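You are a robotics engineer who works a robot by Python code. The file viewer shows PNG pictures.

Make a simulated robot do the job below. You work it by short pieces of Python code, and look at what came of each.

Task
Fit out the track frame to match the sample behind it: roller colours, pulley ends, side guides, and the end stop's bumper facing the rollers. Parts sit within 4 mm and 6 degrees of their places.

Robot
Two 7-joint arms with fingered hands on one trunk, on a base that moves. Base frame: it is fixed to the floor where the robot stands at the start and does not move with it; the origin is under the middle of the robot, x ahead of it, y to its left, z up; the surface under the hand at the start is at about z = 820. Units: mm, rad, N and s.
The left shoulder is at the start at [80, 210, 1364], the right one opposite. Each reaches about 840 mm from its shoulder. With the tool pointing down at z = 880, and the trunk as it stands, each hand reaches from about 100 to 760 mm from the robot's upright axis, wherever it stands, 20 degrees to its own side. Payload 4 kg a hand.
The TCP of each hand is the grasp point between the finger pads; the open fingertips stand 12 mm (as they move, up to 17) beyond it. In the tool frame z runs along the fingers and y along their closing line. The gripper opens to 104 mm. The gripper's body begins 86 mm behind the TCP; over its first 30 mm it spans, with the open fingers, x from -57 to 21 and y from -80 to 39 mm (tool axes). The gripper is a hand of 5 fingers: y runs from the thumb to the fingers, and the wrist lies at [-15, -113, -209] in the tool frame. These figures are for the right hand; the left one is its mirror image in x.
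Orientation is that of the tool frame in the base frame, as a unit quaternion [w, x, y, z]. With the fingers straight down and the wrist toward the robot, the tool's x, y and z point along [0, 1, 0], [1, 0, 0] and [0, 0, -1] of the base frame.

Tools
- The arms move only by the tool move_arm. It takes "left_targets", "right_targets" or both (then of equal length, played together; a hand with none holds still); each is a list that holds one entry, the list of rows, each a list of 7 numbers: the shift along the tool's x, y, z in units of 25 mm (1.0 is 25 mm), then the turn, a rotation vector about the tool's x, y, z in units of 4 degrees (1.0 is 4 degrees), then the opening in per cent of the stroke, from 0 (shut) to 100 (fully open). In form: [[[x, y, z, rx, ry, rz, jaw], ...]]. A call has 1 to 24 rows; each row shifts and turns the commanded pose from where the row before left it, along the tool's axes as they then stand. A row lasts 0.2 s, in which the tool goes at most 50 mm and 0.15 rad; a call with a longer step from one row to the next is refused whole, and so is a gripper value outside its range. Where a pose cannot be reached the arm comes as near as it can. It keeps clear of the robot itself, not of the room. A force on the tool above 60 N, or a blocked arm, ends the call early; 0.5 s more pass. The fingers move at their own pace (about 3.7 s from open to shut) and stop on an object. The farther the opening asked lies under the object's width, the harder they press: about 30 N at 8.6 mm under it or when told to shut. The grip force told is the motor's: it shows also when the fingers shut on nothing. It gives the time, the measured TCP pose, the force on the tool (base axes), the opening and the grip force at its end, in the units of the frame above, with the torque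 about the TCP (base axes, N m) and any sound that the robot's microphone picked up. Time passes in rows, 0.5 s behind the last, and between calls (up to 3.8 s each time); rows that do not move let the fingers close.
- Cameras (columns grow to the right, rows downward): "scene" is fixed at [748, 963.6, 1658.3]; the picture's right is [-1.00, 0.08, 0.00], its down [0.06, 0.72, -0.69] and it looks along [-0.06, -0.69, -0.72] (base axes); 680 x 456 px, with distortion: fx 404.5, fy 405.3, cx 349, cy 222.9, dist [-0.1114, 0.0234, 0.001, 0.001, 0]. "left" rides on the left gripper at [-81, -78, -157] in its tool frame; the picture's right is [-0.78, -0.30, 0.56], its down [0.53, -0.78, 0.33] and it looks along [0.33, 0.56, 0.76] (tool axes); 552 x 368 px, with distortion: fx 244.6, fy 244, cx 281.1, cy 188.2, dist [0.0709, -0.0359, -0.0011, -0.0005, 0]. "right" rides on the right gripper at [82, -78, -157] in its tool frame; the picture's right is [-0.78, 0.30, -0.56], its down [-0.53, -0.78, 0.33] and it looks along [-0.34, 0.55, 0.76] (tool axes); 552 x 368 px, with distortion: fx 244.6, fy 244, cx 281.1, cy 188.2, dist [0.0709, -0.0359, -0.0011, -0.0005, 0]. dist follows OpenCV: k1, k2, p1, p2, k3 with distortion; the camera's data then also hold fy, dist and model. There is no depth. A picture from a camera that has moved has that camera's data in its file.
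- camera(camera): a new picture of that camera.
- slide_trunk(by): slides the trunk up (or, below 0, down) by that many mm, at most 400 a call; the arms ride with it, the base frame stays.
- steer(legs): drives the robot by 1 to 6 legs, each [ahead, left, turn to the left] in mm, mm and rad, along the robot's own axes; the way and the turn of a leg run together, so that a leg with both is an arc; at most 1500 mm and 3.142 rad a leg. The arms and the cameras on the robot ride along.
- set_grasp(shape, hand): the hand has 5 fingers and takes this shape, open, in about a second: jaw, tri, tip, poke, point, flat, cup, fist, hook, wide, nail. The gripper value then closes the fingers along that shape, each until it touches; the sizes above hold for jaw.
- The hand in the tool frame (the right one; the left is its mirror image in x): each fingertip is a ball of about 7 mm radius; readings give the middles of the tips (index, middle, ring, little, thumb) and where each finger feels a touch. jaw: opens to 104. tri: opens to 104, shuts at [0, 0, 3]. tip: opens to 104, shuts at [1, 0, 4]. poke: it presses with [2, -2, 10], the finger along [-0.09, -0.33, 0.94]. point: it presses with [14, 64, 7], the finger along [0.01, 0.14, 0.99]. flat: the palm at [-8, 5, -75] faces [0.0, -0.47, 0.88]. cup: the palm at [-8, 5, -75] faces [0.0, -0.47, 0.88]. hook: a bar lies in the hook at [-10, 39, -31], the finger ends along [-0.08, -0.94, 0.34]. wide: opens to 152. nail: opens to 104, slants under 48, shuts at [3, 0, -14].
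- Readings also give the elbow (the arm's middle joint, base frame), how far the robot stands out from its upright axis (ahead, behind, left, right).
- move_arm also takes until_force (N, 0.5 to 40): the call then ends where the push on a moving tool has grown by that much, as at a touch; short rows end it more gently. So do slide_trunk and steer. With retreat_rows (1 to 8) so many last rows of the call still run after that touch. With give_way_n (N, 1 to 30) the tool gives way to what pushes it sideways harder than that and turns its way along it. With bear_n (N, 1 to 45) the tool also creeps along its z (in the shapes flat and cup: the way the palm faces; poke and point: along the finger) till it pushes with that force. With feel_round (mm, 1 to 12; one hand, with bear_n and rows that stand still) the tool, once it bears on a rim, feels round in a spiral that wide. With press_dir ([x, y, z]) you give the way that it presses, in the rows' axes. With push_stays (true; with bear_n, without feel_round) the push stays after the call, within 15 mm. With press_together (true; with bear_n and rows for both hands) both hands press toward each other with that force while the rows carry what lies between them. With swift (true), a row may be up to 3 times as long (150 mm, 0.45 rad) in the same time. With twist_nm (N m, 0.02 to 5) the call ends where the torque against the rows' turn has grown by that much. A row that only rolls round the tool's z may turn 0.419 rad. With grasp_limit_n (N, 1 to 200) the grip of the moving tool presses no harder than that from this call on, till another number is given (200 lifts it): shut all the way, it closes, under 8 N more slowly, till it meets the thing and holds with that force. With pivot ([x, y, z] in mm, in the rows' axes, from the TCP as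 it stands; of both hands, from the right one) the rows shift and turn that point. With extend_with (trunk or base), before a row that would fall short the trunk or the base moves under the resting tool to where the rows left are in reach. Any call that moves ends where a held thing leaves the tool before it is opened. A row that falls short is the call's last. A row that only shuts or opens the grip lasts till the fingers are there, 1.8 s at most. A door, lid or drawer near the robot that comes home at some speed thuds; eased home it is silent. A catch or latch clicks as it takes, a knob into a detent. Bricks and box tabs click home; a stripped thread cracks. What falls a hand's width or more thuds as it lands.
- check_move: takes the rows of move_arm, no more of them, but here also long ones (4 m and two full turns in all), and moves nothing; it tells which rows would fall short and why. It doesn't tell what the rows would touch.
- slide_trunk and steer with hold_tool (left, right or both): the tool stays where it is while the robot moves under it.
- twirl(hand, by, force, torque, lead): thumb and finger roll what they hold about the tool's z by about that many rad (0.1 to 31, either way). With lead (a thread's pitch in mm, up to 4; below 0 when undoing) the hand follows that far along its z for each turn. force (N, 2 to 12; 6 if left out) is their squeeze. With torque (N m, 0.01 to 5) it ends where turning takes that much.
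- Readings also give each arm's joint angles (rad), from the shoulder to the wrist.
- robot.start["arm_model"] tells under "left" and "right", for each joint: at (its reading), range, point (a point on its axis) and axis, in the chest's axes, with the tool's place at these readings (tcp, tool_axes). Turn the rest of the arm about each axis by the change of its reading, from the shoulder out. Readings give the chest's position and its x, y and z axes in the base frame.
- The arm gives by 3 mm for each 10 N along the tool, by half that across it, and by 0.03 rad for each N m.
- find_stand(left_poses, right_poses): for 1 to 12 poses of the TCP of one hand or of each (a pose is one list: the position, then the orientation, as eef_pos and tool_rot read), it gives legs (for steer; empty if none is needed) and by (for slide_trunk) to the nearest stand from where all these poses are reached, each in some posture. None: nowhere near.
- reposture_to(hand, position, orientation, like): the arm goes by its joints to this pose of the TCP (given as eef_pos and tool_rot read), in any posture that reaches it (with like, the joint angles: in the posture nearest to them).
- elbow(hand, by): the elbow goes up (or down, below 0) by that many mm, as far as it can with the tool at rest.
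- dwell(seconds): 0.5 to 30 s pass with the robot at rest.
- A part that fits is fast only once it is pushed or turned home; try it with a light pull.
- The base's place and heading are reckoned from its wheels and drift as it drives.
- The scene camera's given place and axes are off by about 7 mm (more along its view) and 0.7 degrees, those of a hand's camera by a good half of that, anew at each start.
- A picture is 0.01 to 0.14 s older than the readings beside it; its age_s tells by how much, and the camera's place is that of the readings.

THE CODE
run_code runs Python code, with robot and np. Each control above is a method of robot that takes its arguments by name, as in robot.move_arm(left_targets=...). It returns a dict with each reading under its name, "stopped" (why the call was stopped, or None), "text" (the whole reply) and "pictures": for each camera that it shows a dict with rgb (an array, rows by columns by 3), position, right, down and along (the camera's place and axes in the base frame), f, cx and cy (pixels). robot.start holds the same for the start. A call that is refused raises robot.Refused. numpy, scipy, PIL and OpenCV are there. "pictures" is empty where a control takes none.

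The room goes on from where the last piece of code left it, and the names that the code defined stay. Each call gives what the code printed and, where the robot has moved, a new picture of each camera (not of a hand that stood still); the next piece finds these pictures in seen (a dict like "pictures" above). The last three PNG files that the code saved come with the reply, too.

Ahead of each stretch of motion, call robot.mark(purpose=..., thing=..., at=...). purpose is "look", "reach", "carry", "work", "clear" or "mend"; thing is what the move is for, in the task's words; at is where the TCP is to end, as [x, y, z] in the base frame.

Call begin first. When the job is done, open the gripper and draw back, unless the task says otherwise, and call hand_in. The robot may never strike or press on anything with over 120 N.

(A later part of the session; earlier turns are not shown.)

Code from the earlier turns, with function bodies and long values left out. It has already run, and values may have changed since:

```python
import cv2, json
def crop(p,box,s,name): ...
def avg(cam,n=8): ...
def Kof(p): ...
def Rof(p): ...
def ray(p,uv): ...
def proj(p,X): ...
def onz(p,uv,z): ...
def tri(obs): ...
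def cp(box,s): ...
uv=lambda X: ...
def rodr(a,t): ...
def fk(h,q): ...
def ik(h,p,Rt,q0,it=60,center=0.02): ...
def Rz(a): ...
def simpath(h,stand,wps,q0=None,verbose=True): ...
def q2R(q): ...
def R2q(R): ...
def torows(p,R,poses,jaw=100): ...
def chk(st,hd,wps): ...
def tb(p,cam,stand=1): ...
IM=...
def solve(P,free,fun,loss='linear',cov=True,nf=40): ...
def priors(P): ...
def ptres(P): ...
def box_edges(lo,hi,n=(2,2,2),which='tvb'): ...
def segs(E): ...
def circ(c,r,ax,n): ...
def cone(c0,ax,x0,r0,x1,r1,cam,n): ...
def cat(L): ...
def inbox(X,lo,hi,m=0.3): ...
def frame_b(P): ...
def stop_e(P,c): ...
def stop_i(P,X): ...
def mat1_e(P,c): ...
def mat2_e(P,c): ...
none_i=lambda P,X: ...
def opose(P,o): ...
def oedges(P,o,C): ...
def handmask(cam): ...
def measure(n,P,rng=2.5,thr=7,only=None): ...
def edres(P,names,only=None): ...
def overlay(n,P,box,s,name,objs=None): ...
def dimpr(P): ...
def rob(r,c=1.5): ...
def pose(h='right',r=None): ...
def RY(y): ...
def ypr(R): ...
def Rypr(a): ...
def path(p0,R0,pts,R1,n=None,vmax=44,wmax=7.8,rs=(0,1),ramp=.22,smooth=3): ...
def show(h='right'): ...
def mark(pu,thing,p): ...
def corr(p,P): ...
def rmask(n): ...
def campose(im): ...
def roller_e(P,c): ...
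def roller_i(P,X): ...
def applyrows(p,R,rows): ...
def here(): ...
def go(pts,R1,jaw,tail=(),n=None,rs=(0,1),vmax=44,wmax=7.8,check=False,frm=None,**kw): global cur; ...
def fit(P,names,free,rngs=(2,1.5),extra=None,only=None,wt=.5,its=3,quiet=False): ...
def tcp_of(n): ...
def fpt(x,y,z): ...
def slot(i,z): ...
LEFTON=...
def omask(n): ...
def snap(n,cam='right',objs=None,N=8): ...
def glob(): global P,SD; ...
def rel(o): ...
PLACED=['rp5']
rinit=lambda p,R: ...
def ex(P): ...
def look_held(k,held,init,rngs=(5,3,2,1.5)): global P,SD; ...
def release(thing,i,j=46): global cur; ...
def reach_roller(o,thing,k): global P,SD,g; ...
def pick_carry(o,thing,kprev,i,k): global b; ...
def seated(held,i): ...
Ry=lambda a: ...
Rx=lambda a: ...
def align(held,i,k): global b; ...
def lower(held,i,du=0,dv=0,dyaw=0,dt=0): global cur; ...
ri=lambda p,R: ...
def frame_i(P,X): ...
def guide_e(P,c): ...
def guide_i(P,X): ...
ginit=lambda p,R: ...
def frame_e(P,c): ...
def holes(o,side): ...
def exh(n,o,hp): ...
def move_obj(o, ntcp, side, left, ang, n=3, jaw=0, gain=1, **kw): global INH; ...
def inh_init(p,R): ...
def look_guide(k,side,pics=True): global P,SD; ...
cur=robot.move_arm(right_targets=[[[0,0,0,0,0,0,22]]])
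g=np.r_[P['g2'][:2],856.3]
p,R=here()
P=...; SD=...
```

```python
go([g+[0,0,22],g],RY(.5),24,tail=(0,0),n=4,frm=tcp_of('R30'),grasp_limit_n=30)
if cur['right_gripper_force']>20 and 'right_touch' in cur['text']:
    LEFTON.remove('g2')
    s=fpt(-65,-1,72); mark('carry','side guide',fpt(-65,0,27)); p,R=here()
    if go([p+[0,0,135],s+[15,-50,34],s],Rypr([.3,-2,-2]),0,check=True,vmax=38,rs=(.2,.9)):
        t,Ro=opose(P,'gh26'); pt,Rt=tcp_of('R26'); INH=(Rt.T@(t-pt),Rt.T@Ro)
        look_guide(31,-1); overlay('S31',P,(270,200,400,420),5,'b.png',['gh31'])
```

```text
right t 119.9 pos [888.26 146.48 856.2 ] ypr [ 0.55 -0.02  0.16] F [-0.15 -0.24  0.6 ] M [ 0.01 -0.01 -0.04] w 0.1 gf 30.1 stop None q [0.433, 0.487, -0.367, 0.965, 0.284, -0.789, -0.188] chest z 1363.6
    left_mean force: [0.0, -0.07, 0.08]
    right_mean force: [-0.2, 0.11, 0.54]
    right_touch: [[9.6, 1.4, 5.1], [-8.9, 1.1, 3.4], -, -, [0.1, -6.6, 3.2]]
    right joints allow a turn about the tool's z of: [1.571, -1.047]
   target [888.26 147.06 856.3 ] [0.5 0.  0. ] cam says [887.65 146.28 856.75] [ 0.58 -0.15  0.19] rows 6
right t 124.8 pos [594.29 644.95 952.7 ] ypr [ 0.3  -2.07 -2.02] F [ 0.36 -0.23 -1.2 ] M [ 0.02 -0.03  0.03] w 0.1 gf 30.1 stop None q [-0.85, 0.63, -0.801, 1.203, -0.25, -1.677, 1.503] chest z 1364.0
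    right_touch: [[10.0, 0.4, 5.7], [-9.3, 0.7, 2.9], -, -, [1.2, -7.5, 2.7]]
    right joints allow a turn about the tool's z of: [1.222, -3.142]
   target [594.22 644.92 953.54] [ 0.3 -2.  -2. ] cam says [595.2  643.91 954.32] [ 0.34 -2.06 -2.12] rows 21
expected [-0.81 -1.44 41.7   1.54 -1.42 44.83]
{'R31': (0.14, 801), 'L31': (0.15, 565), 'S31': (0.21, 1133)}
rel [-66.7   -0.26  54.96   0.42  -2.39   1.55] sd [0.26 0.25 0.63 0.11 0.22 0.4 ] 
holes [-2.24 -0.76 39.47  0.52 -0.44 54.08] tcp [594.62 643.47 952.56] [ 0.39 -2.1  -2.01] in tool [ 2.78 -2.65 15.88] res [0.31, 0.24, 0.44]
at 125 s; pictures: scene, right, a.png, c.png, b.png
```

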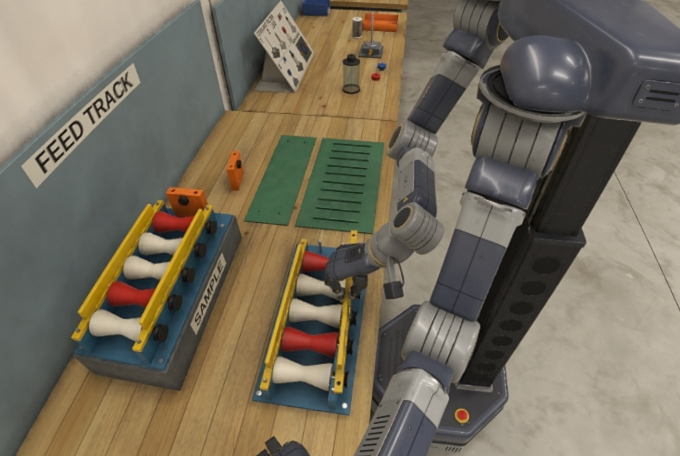

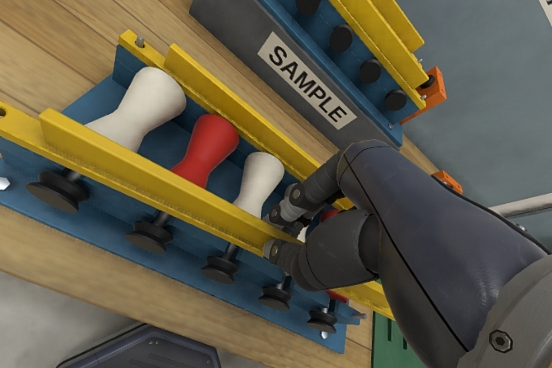

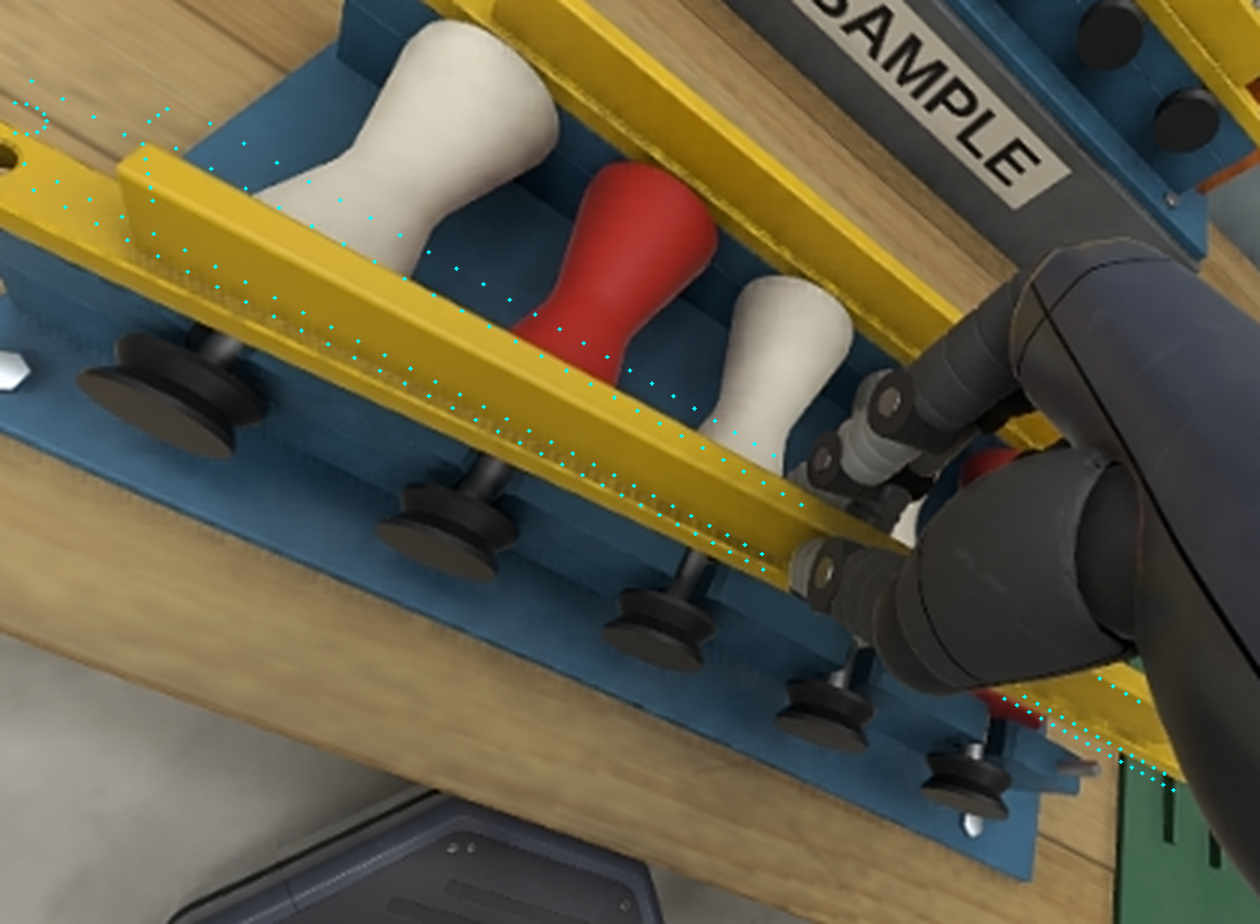

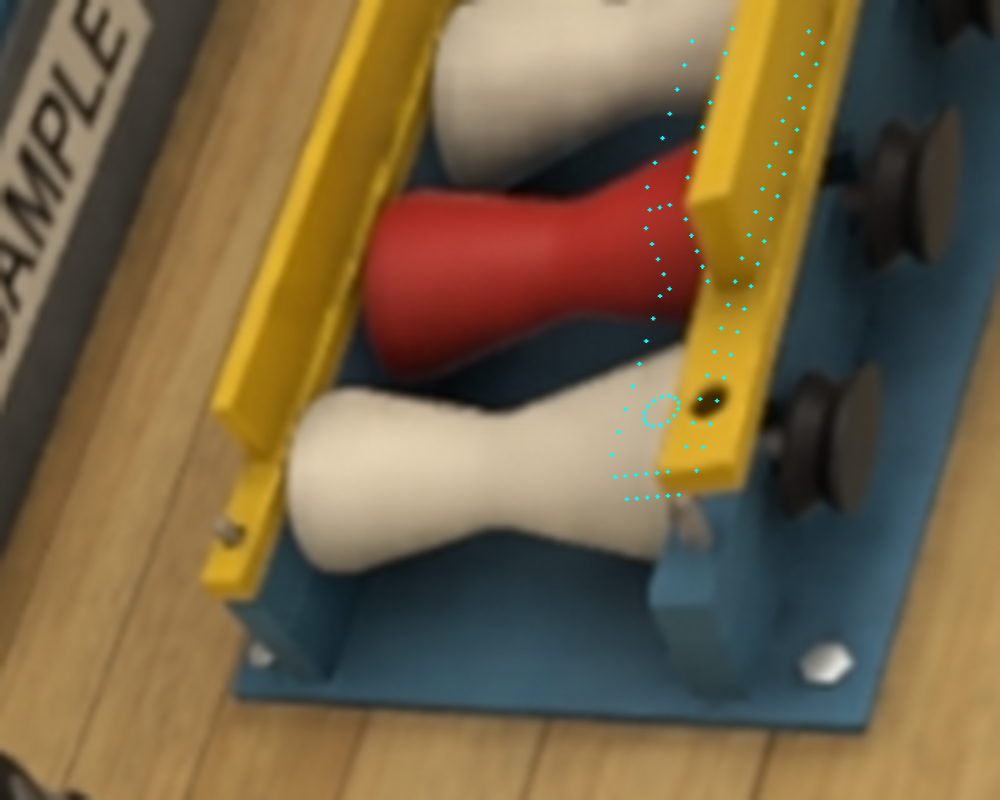

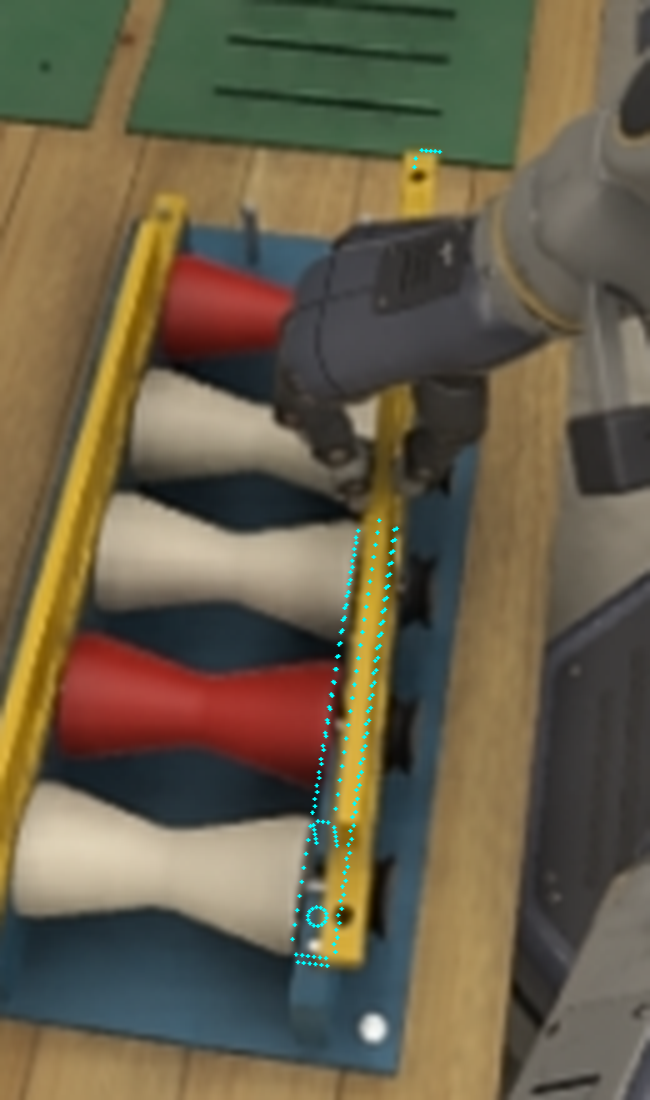

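```python
def yellowfix(n):
    im=IM[n]; hsv=cv2.cvtColor(im['rgb'],cv2.COLOR_RGB2HSV)
    y=((hsv[...,0]>17)&(hsv[...,0]<30)&(hsv[...,1]>175)).astype(np.uint8)
    grey=cv2.morphologyEx((hsv[...,1]<55).astype(np.uint8),cv2.MORPH_OPEN,np.ones((3,3)))
    im['mask']=im['mask']&~((cv2.dilate(y,np.ones((5,5)))>0)&~(cv2.dilate(grey,np.ones((5,5)))>0))
yellowfix('S31')
s31=cp((270,200),5)
pts=[('S31',1,s31(345,916)),('S31',-1,s31(418,175)),('L31',1,cp((250,0),5)(709,402)),('R31',1,cp((0,60),3)(-8,155))]
def exp_(o,pts): return lambda P:np.concatenate([(proj(corr(IM[n],P),opose(P,o)[0]+opose(P,o)[1]@[0,175*s,-.4])[0]-u)/.3 for n,s,u in pts]+[[(P[o][5]-1)/1,(P[o][2]-933.5)/1.5]])
P,_,r=solve(P,['gh31'],exp_('gh31',pts)); print(rel('gh31'),r.fun)
def refit(k,side,rngs=(2,1.5,1.2)):
    global P,SD
    held='gh%d'%k; ns=['R%d'%k,'L%d'%k,'S%d'%k]
    P,SD=fit(P,ns,['e_'+n for n in ns[:2]]+[held],rngs=rngs)
    b=tcp_of(ns[0]); print('rel',rel(held),'sd',SD[held],'\nholes',holes(held,side).ravel(),'tcp',b[0],ypr(b[1]),'in tool',b[1].T@(P[held][:3]-b[0]),'res',[round(float(np.median(abs(edres(P,[n],[held]))))*.4,2) for n in ns])
    overlay(ns[0],P,(0,60,420,368),3,'a.png',[held]); overlay(ns[1],P,(330,0,450,140),6,'c.png',[held]); overlay(ns[2],P,(310,220,380,410),6,'b.png',[held])
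refit(31,-1)
```

```text
[-68.35  -1.84  53.22   2.72  -2.15   1.  ] [-2.65 -0.41 -0.02  0.31 -0.94 -0.66 -0.71  1.06  0.    0.84]
{'R31': (0.12, 863), 'L31': (0.16, 618), 'S31': (0.2, 1295)}
rel [-68.72  -1.82  53.02   2.75  -2.23   1.32] sd [0.13 0.16 0.33 0.05 0.12 0.2 ] 
holes [-11.32  -2.49  38.02   5.65  -1.81  51.63] tcp [594.53 643.47 952.59] [ 0.4  -2.11 -2.05] in tool [ 1.29 -4.65 17.84] res [0.11, 0.19, 0.25]
at 125 s; pictures: a.png, c.png, b.png
```

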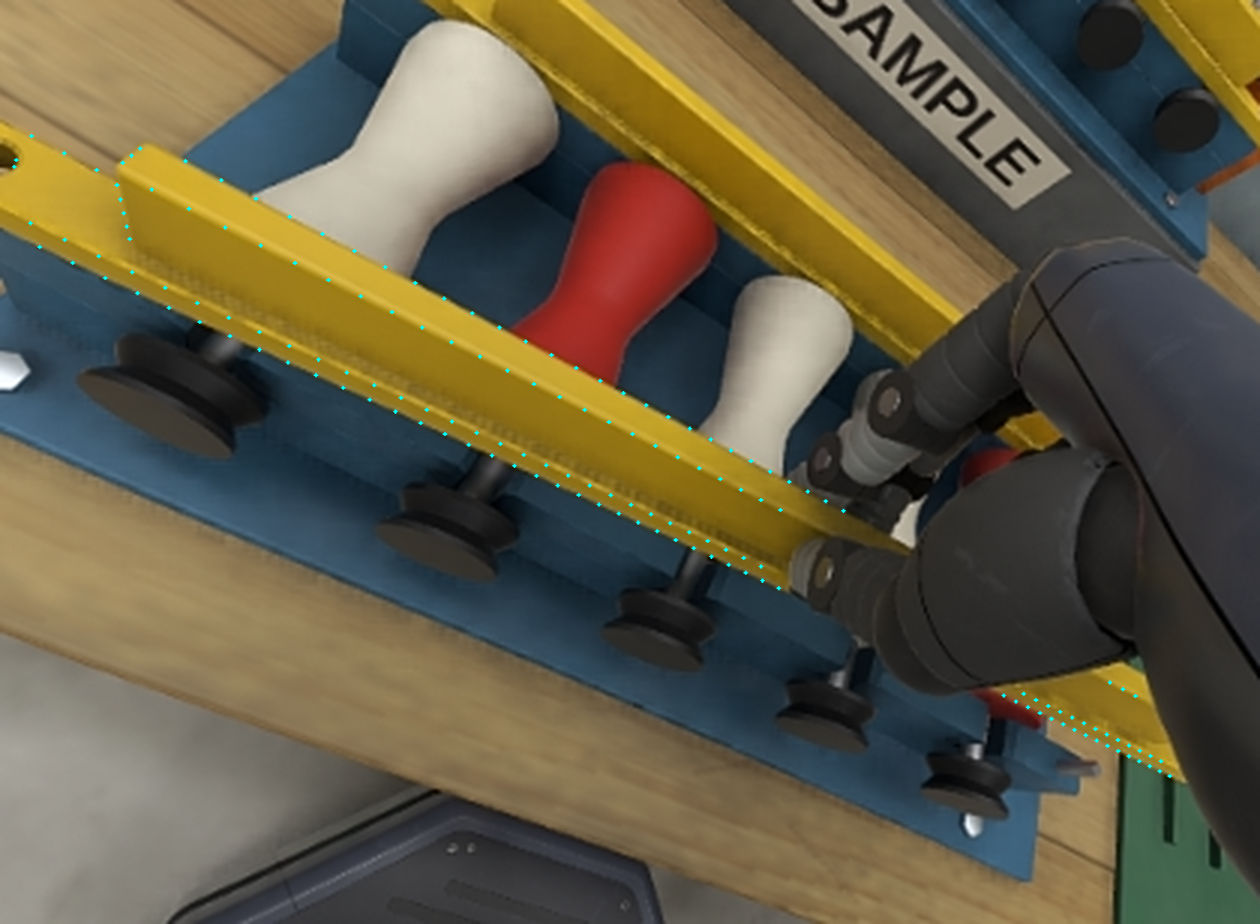

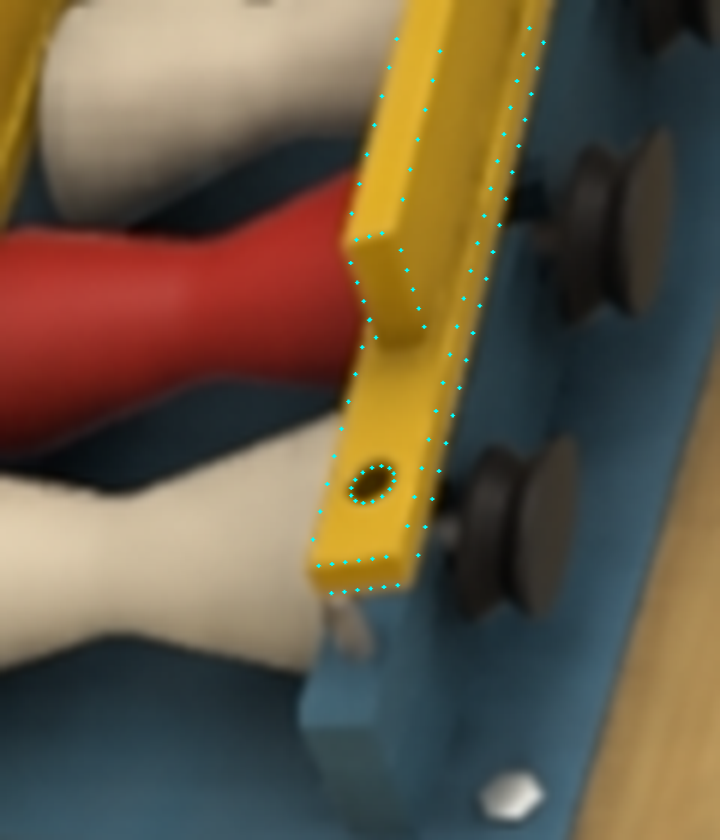

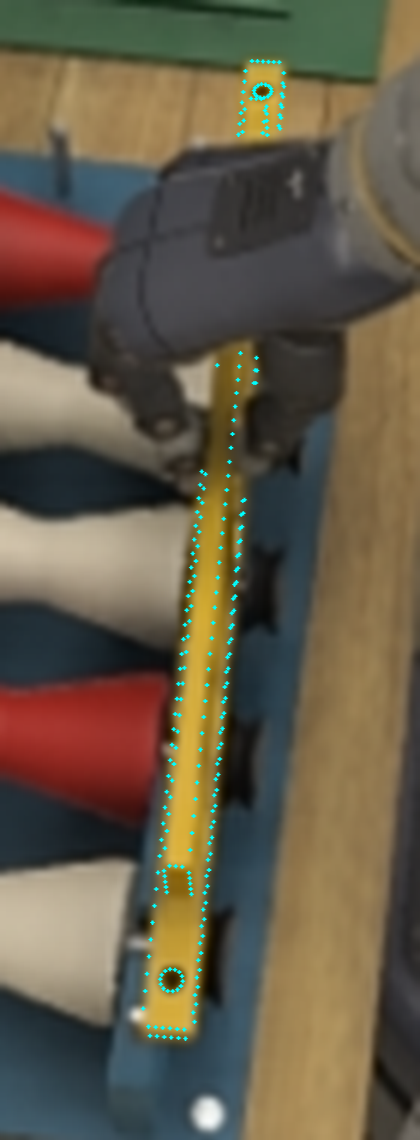

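```python
move_obj('gh31','R31',-1,[0,-.3,22],(0,-1.2,.6),n=4,until_force=4); look_guide(32,-1,pics=False); yellowfix('S32'); refit(32,-1)
```

```text
shift [  2.49   1.24 -19.13] turn [ 1.05 -0.69 -2.75]
right t 126.0 pos [596.05 647.27 933.8 ] ypr [-2.22 -1.07 -2.69] F [-0.43 -0.4  -1.2 ] M [-0.02  0.01  0.01] w 0.1 gf 29.7 stop None q [-0.871, 0.618, -0.794, 1.136, -0.269, -1.63, 1.583] chest z 1364.0
    right_touch: [[10.1, 0.0, 5.2], [-9.2, 1.1, 2.4], -, -, [2.1, -6.7, 2.3]]
    right joints allow a turn about the tool's z of: [1.047, -3.142]
   target [597.03 644.71 933.46] [-2.38 -1.17 -2.65] cam says [595.76 645.75 932.43] [-2.16 -0.97 -2.55] rows 4
expected [-1.09  0.23 21.4   0.27  0.29 27.72]
{'R32': (0.13, 813), 'L32': (0.16, 624), 'S32': (0.2, 1191)}
rel [-66.38   0.53  32.52   0.06  -1.08   0.7 ] sd [0.21 0.15 0.54 0.09 0.19 0.2 ] 
holes [-0.64  0.34 21.01 -0.21  0.41 27.64] tcp [596.56 645.18 932.3 ] [-2.16 -1.01 -2.63] in tool [ 1.41 -4.62 18.02] res [0.1, 0.21, 0.24]
{'R32': (0.13, 813), 'L32': (0.16, 624), 'S32': (0.21, 1277)}
rel [-66.21   0.49  32.17   0.13  -0.97   0.74] sd [0.13 0.15 0.33 0.05 0.12 0.19] 
holes [-0.67  0.33 21.01  0.15  0.38 26.93] tcp [596.57 645.17 932.3 ] [-2.15 -1.01 -2.63] in tool [ 1.39 -4.47 18.38] res [0.1, 0.21, 0.25]
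at 126 s; pictures: scene, right, a.png, c.png, b.png
```

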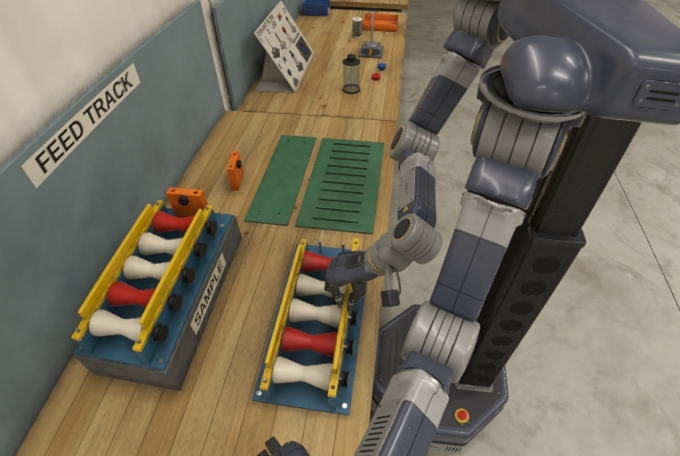

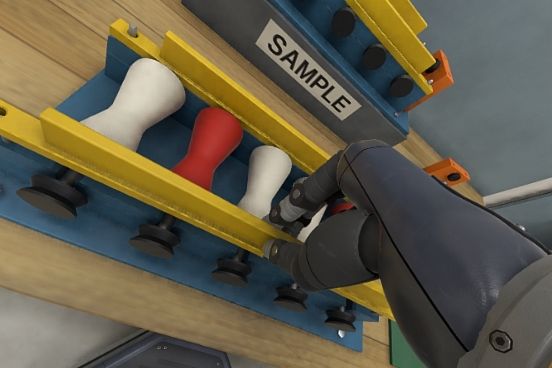

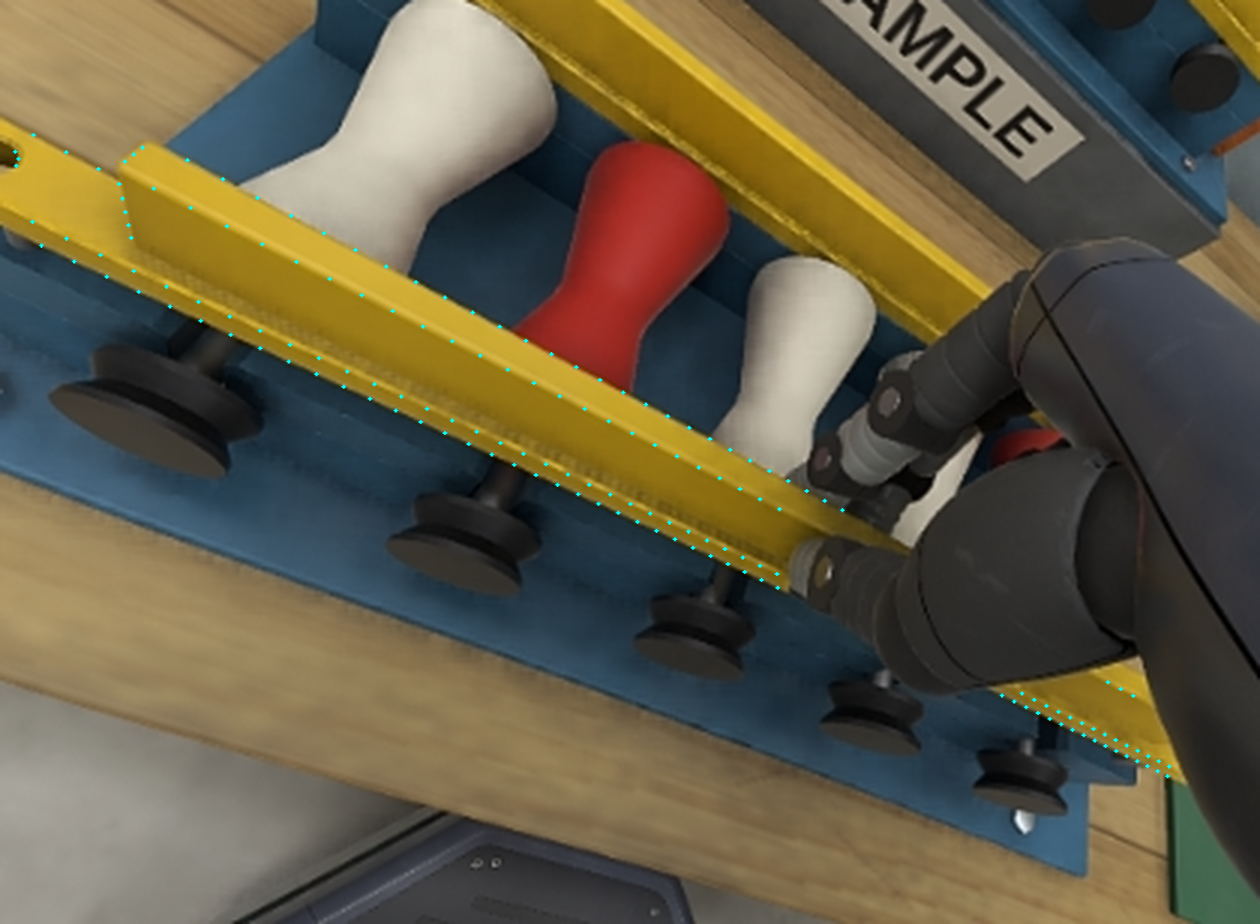

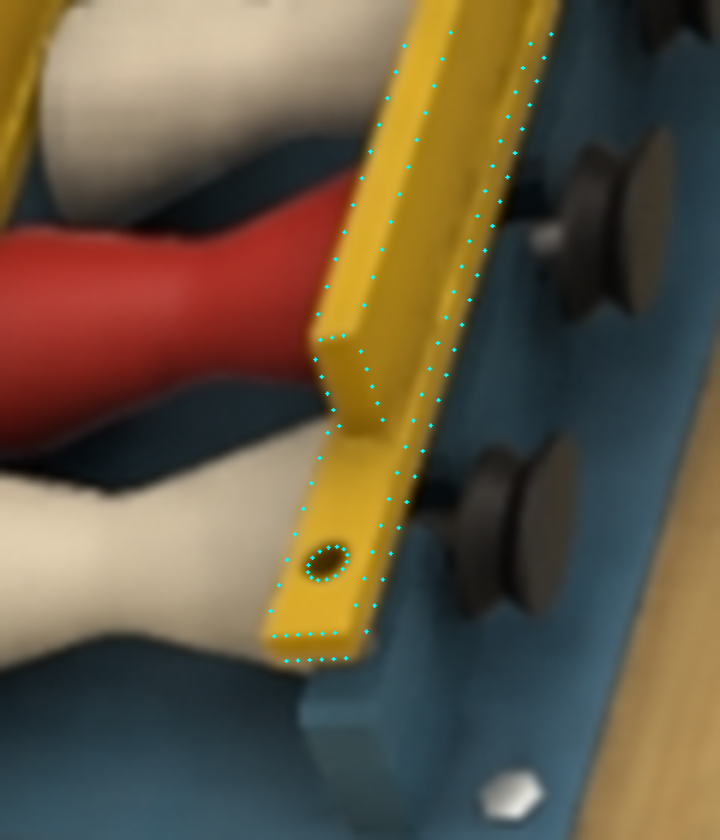

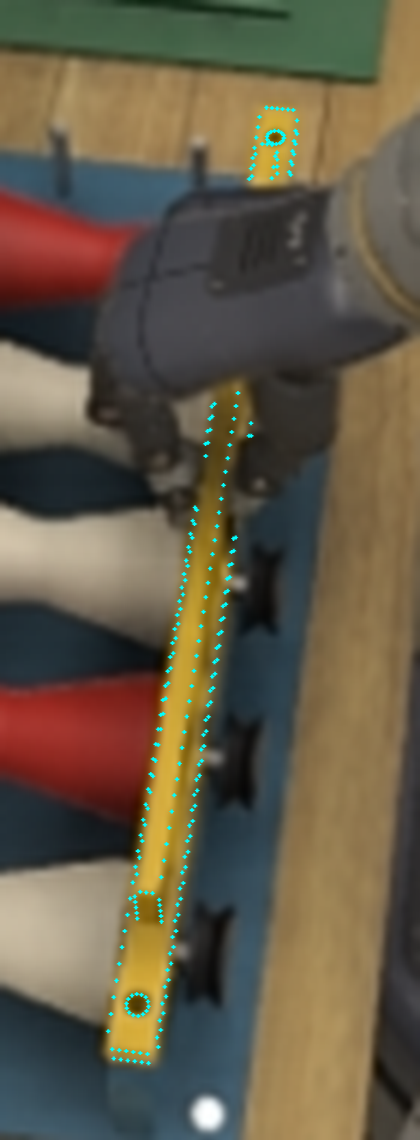

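```python
p,R=here(); go([p+[0,0,-15]],Rz(-.1)@R,0,n=6,frm=(p,R),until_force=4); look_guide(33,-1,pics=False); yellowfix('S33'); refit(33,-1)
```

```text
right t 127.7 pos [597.37 645.4  918.  ] ypr [-2.63 -1.08 -2.69] F [-0.06 -0.22 -0.9 ] M [-0.    0.02 -0.01] w 0.1 gf 30.0 stop None q [-0.88, 0.611, -0.792, 1.093, -0.272, -1.595, 1.609] chest z 1364.0
    right_touch: [[9.8, 0.9, 4.8], [-8.2, 2.2, 2.5], -, -, [0.5, -6.2, 2.7]]
    right joints allow a turn about the tool's z of: [1.047, -3.142]
   target [595.91 646.51 918.11] [-2.29 -1.02 -2.62] cam says [597.32 646.02 918.55] [-2.61 -1.11 -2.64] rows 6
expected [ 0.69 -0.23  6.7  -0.84 -0.16 13.43]
{'R33': (0.14, 794), 'L33': (0.14, 631), 'S33': (0.21, 1203)}
rel [-65.67   0.06  17.32  -0.02  -0.7    1.1 ] sd [0.2  0.16 0.5  0.08 0.19 0.2 ] 
holes [ 0.27 -0.05  6.98  0.18 -0.02 11.27] tcp [596.94 644.71 917.87] [-2.63 -1.09 -2.59] in tool [ 1.43 -4.32 18.81] res [0.1, 0.14, 0.23]
{'R33': (0.14, 792), 'L33': (0.14, 629), 'S33': (0.21, 1286)}
rel [-65.74  -0.    17.58  -0.04  -0.79   1.07] sd [0.14 0.16 0.36 0.06 0.14 0.2 ] 
holes [ 0.26 -0.13  6.96  0.06 -0.1  11.81] tcp [596.96 644.7  917.89] [-2.63 -1.09 -2.58] in tool [ 1.37 -4.39 18.56] res [0.1, 0.13, 0.26]
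at 128 s; pictures: scene, right, a.png, c.png, b.png
```

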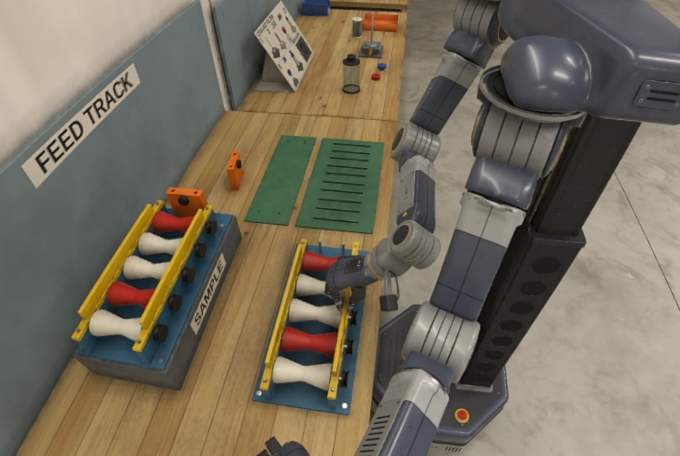

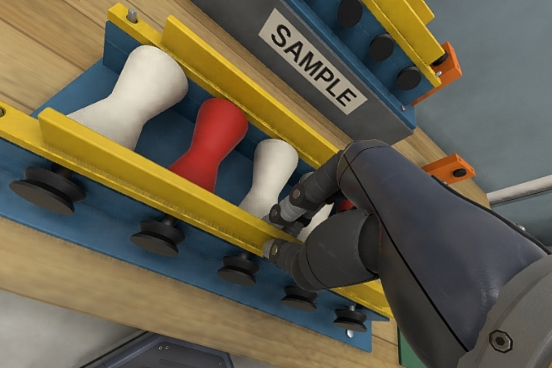

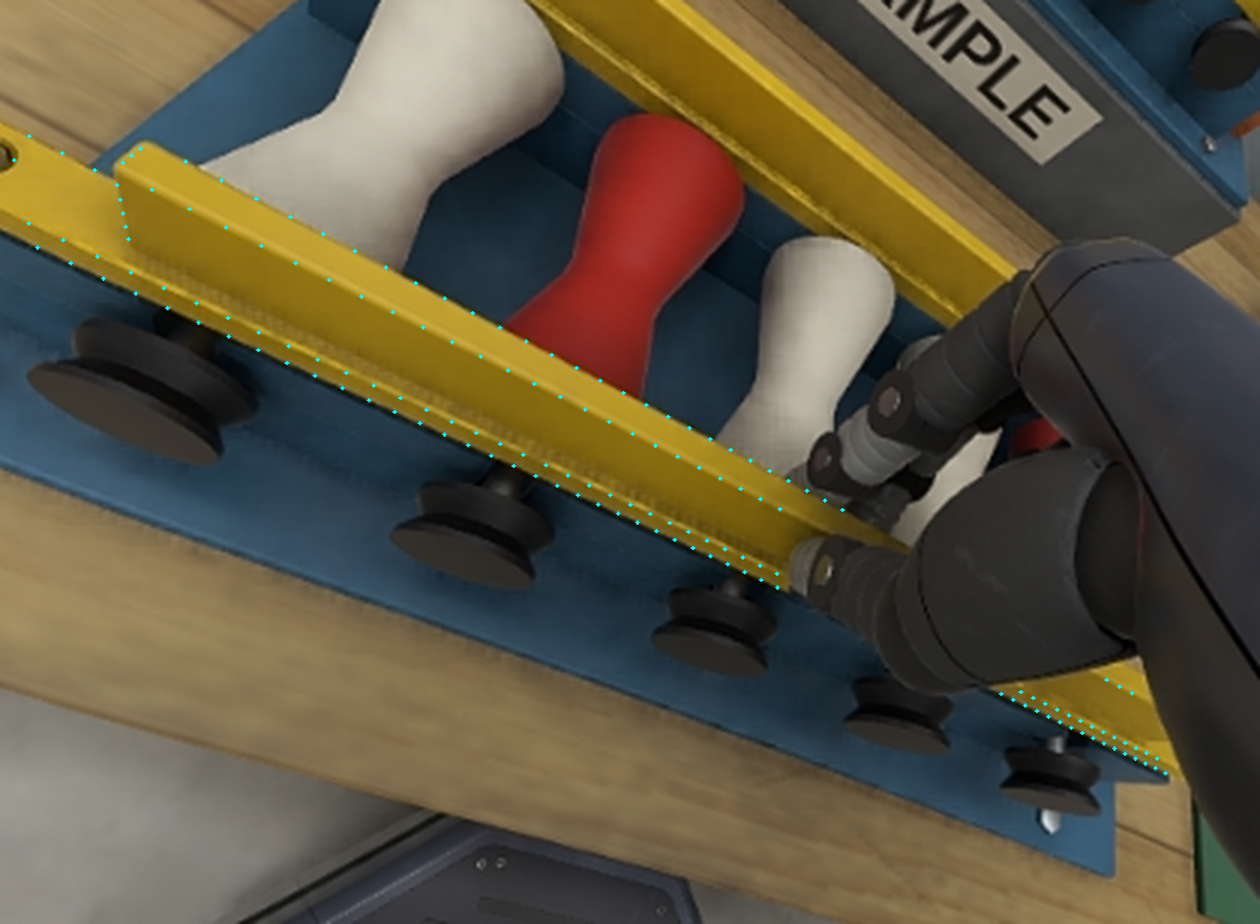

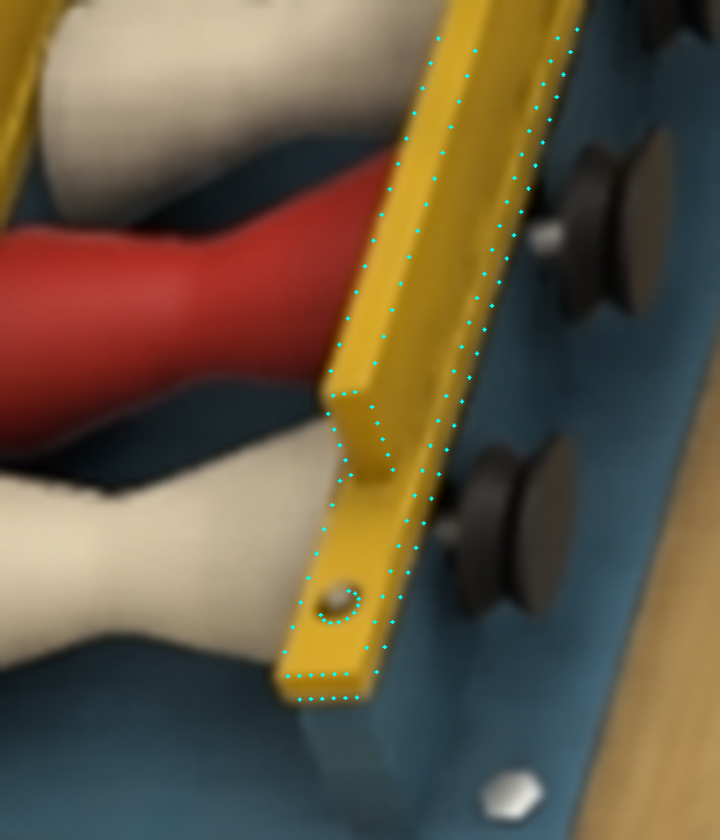

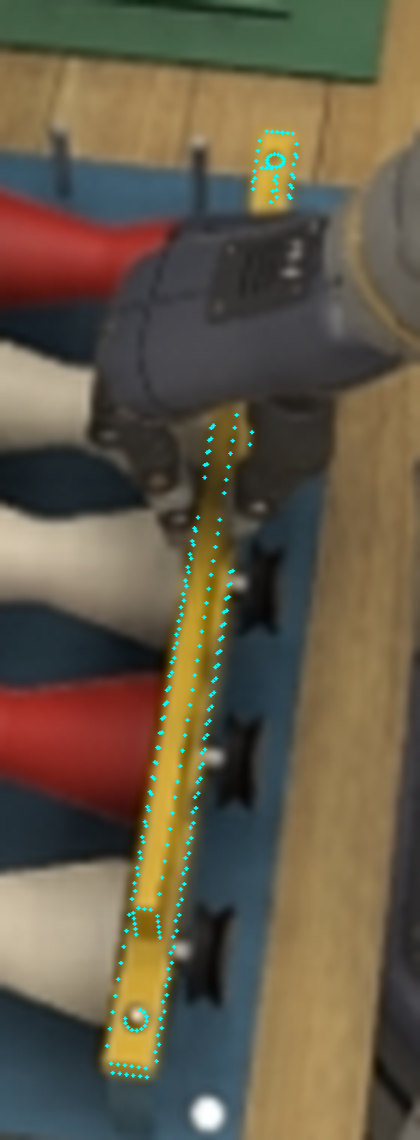

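```python
mark('work','side guide',fpt(-62,-1,27))
move_obj('gh33','R33',-1,[.2,0,-1.2],(0,0,.6),n=5,until_force=7); look_guide(34,-1,pics=False)
t,Rs=opose(P,'s'); gs=t+Rs@[0,4.3,-13.5]; print(gs,P['s'])
ys=P['s'][2]-90; ps=fpt(0,-205.3+4.3,0)
p,R=here()
W=[(p+[0,0,70],R),(gs+[0,0,80],RY(ys)),(gs,RY(ys)),(gs+[0,0,65],RY(ys)),(ps+[0,0,70],RY(-89.5)),(ps+[0,0,16],RY(-89.5))]
print(robot.check_move(right_targets=[torows(p,R,W,50)])['text'])
```

```text
shift [ -0.18  -0.26 -10.57] turn [ 0.8  -0.47  0.04]
right t 128.9 pos [595.75 644.85 910.1 ] ypr [-2.63 -0.48 -3.05] F [-0.76 -0.77  2.  ] M [-0.    0.01  0.01] w 0.1 gf 29.6 stop None q [-0.881, 0.6, -0.796, 1.077, -0.284, -1.567, 1.628] chest z 1363.8
    right_touch: [[9.6, -0.2, 5.2], [-9.7, 2.1, 3.4], -, -, [0.9, -7.6, 2.9]]
    right joints allow a turn about the tool's z of: [1.047, -3.142]
   target [596.78 644.44 907.31] [-2.61 -0.29 -3.04] cam says [597.9  644.35 910.52] [-2.63 -0.58 -3.04] rows 5
expected [0.35 0.15 1.1  0.4  0.15 2.18]
{'R34': (0.12, 748), 'L34': (0.15, 635), 'S34': (0.2, 1223)}
rel [-65.79   0.7   10.08   0.02  -0.05   0.92] sd [0.23 0.18 0.61 0.11 0.25 0.2 ] 
holes [0.09 0.69 1.73 0.19 0.69 2.04] tcp [596.95 644.69 910.14] [-2.59 -0.47 -2.94] in tool [ 1.87 -4.57 18.29] res [0.08, 0.16, 0.23]
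[1003.69  190.35  892.5 ] [1007.93  191.05   99.38]
every row is in reach
right fingertips at the last pose, as now bent (base frame): [[749.0, 294.0, 890.0], [730.0, 296.0, 891.0], [716.0, 308.0, 961.0], [704.0, 312.0, 965.0], [742.0, 310.0, 892.0]]
at 129 s; pictures: scene, right
```

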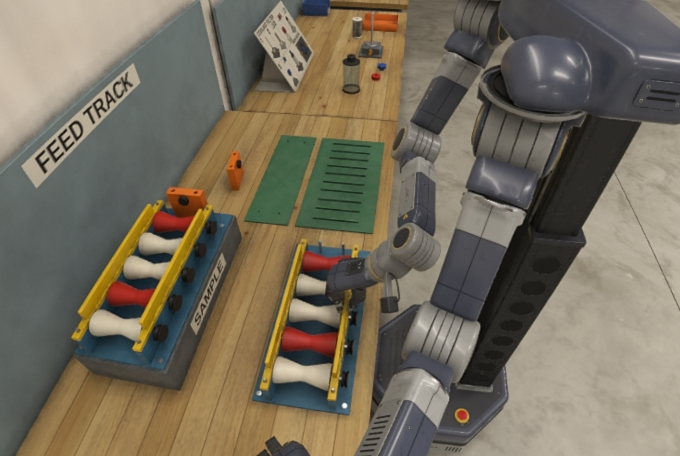

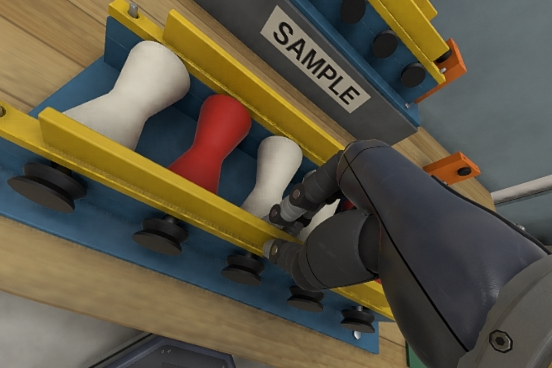

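```python
mark('clear','side guide',here()[0])
cur=robot.move_arm(right_targets=[[[0,0,0,0,0,0,24]]]); show()
P['gp2']=np.r_[fpt(-66,0,9.5),.5,0,0]; PLACED.append('gp2')
mark('reach','end stop',gs); p,R=here()
if go([p+[0,0,65],gs+[0,0,85],gs+[0,0,42]],RY(ys),lambda n:[24]*2+[48]*(n-2),rs=(.1,.9),check=True):
    snap('R35',objs=LEFTON+PLACED); P,SD=fit(P,['R35'],['e_R35'],rngs=(5,2.5,1.5)); b=tcp_of('R35'); print(b[0],ypr(b[1]),P['e_R35'],cur['right_fingertips'])
    snap('S35','scene',objs=['f']+PLACED); snap('L35','left',objs=['f']+PLACED)
    P,SD=fit(P,['S35','L35'],['e_L35']+PLACED,rngs=(3,2,1.5),extra=ex)
    for o in PLACED: print(o,rel(o))
    crop(IM['S35'],(230,220,400,425),5,'b.png'); overlay('R35',P,(60,60,400,368),3,'a.png')
```

```text
right t 131.1 pos [596.06 644.82 909.7 ] ypr [-2.79 -0.66 -2.9 ] F [ 0.73 -0.05 -0.1 ] M [ 0.02 -0.01 -0.03] w 24.1 gf 0.1 stop None q [-0.881, 0.6, -0.796, 1.077, -0.284, -1.567, 1.628] chest z 1363.9
    left_mean force: [0.09, 0.17, 0.09]
    right_mean force: [-0.36, 0.1, -0.14]
    right joints allow a turn about the tool's z of: [1.047, -3.142]
right t 135.3 pos [1005.98  193.38  932.3 ] ypr [ 9.73  0.13 -0.22] F [-0.3   0.45 -0.5 ] M [0.   0.03 0.01] w 48.2 gf 0.0 stop None q [0.225, 0.958, -0.412, 0.468, 0.524, -0.761, -0.297] chest z 1364.7
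    right joints allow a turn about the tool's z of: [1.047, -0.349]
   target [1003.69  190.35  934.5 ] [9.38 0.   0.  ] cam says [1005.13  193.81  932.89] [ 9.67  0.12 -0.21] rows 18
{'R35': (0.29, 87)}
[1005.68  193.41  931.19] [ 9.62  0.14 -0.29] [ 0.38 -0.36 -1.81  0.01 -0.09 -0.05] [[9.2, 31.8, 4.5], [-9.7, 32.0, 3.9], [-24.7, -6.8, -56.3], [-37.0, -8.3, -62.7], [0.2, -32.5, 2.9]]
{'S35': (0.2, 1620), 'L35': (0.14, 639)}
rp5 [  0.46 139.75 -13.97  -0.08   0.     0.01]
rp4 [ -0.64  69.94 -14.07   0.17   0.     0.01]
rp3 [  0.13  -0.32 -14.13  -0.11   0.    -0.  ]
rp2 [ -0.56 -69.88 -14.17  -0.03   0.    -0.  ]
rp1 [  -0.22 -139.95  -14.01    0.07    0.     -0.  ]
gp1 [65.71 -0.7   9.91 -0.03 -0.12  0.61]
gp2 [-66.01  -0.2   10.03  -0.06  -0.1    0.86]
at 135 s; pictures: scene, right, b.png, a.png
```

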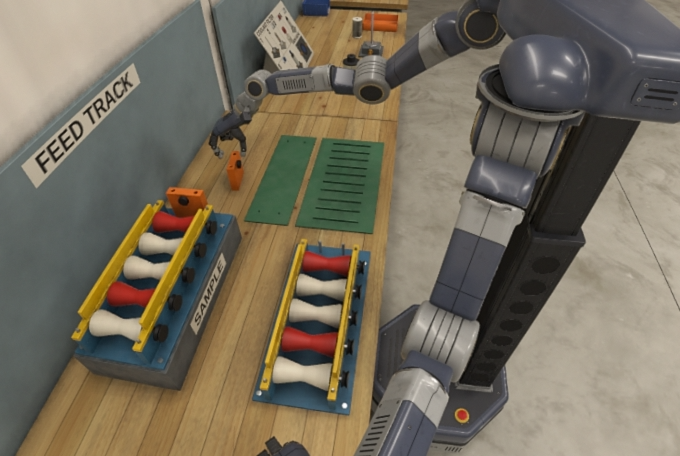

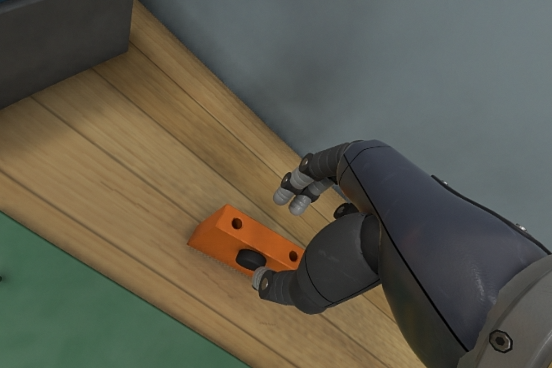

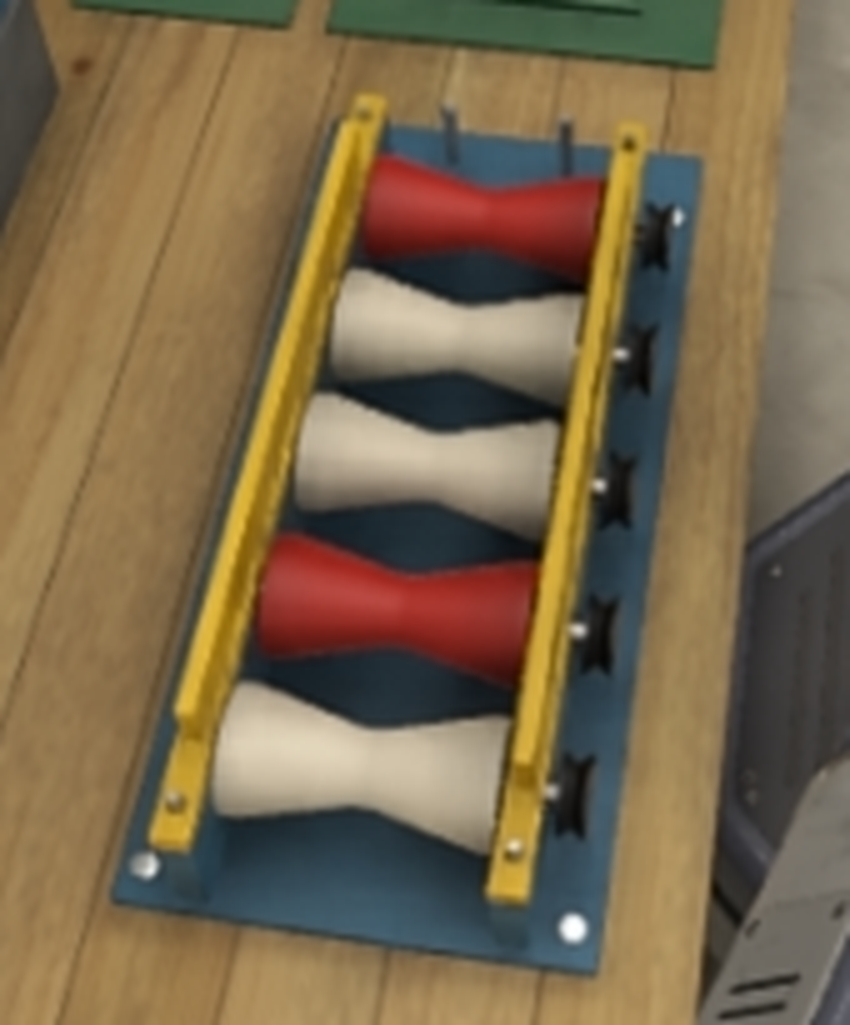

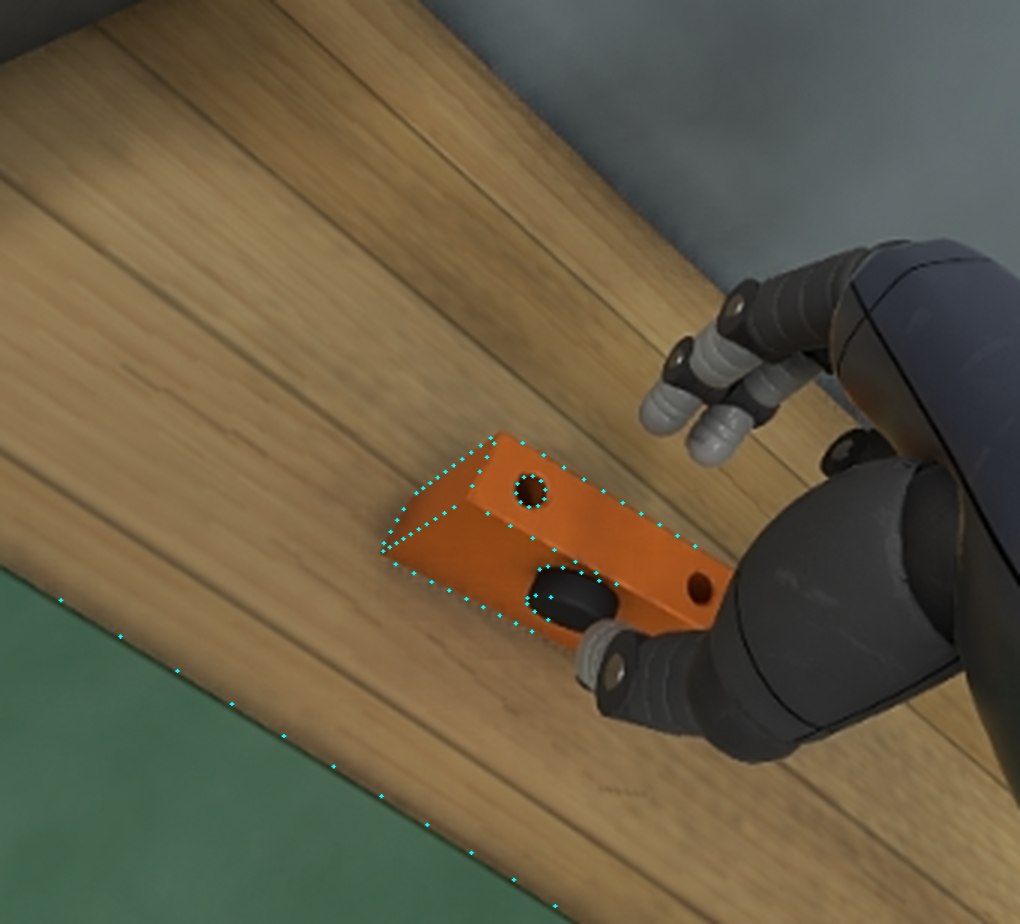

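```python
ns=['S0','R0','R1','R25','R30','R35']
P,SD=fit(P,ns,['s','Zs','sd','e_R30','e_R35'],rngs=(2,1.5)); print(P['s'],P['Zs'],P['sd'])
t,Rs=opose(P,'s'); gs=t+Rs@[0,4.2,-13.5]; ys=P['s'][2]-90
go([gs+[0,0,25],gs],RY(ys),46,tail=(18,18),n=4,frm=tcp_of('R35'),check=True,grasp_limit_n=25); print(cur['right_fingertips'])
```

```text
{'S0': (0.17, 2214), 'R0': (0.12, 1692), 'R1': (0.14, 857), 'R25': (0.08, 545), 'R30': (0.09, 356), 'R35': (0.2, 87)}
[1008.39  190.94   99.34] 905.7526119366133 [45.01 11.13 83.19 30.04  4.41 16.43 12.32  9.11]
right t 138.6 pos [1002.83  189.44  891.9 ] ypr [9.32 0.16 0.03] F [-0.31 -0.47 -0.2 ] M [0.   0.04 0.03] w 24.9 gf 21.5 stop None q [0.183, 0.99, -0.374, 0.264, 0.586, -0.62, -0.401] chest z 1364.7
    left_mean force: [0.11, 0.1, -0.03]
    right_mean force: [-0.07, 0.06, 0.06]
    right_touch: [[9.4, 15.8, 4.9], [-7.5, 15.6, 4.5], -, -, [0.2, -15.7, 3.1]]
    right joints allow a turn about the tool's z of: [0.873, 0.0]
   target [1004.25  190.26  892.25] [9.34 0.   0.  ] cam says [1004.15  190.13  893.16] [9.33 0.16 0.03] rows 6
[[9.2, 19.4, 3.3], [-8.2, 20.5, 3.8], [-25.2, -4.4, -64.5], [-36.4, -4.6, -70.2], [-0.3, -21.5, 2.9]]
at 139 s; pictures: scene, right
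```

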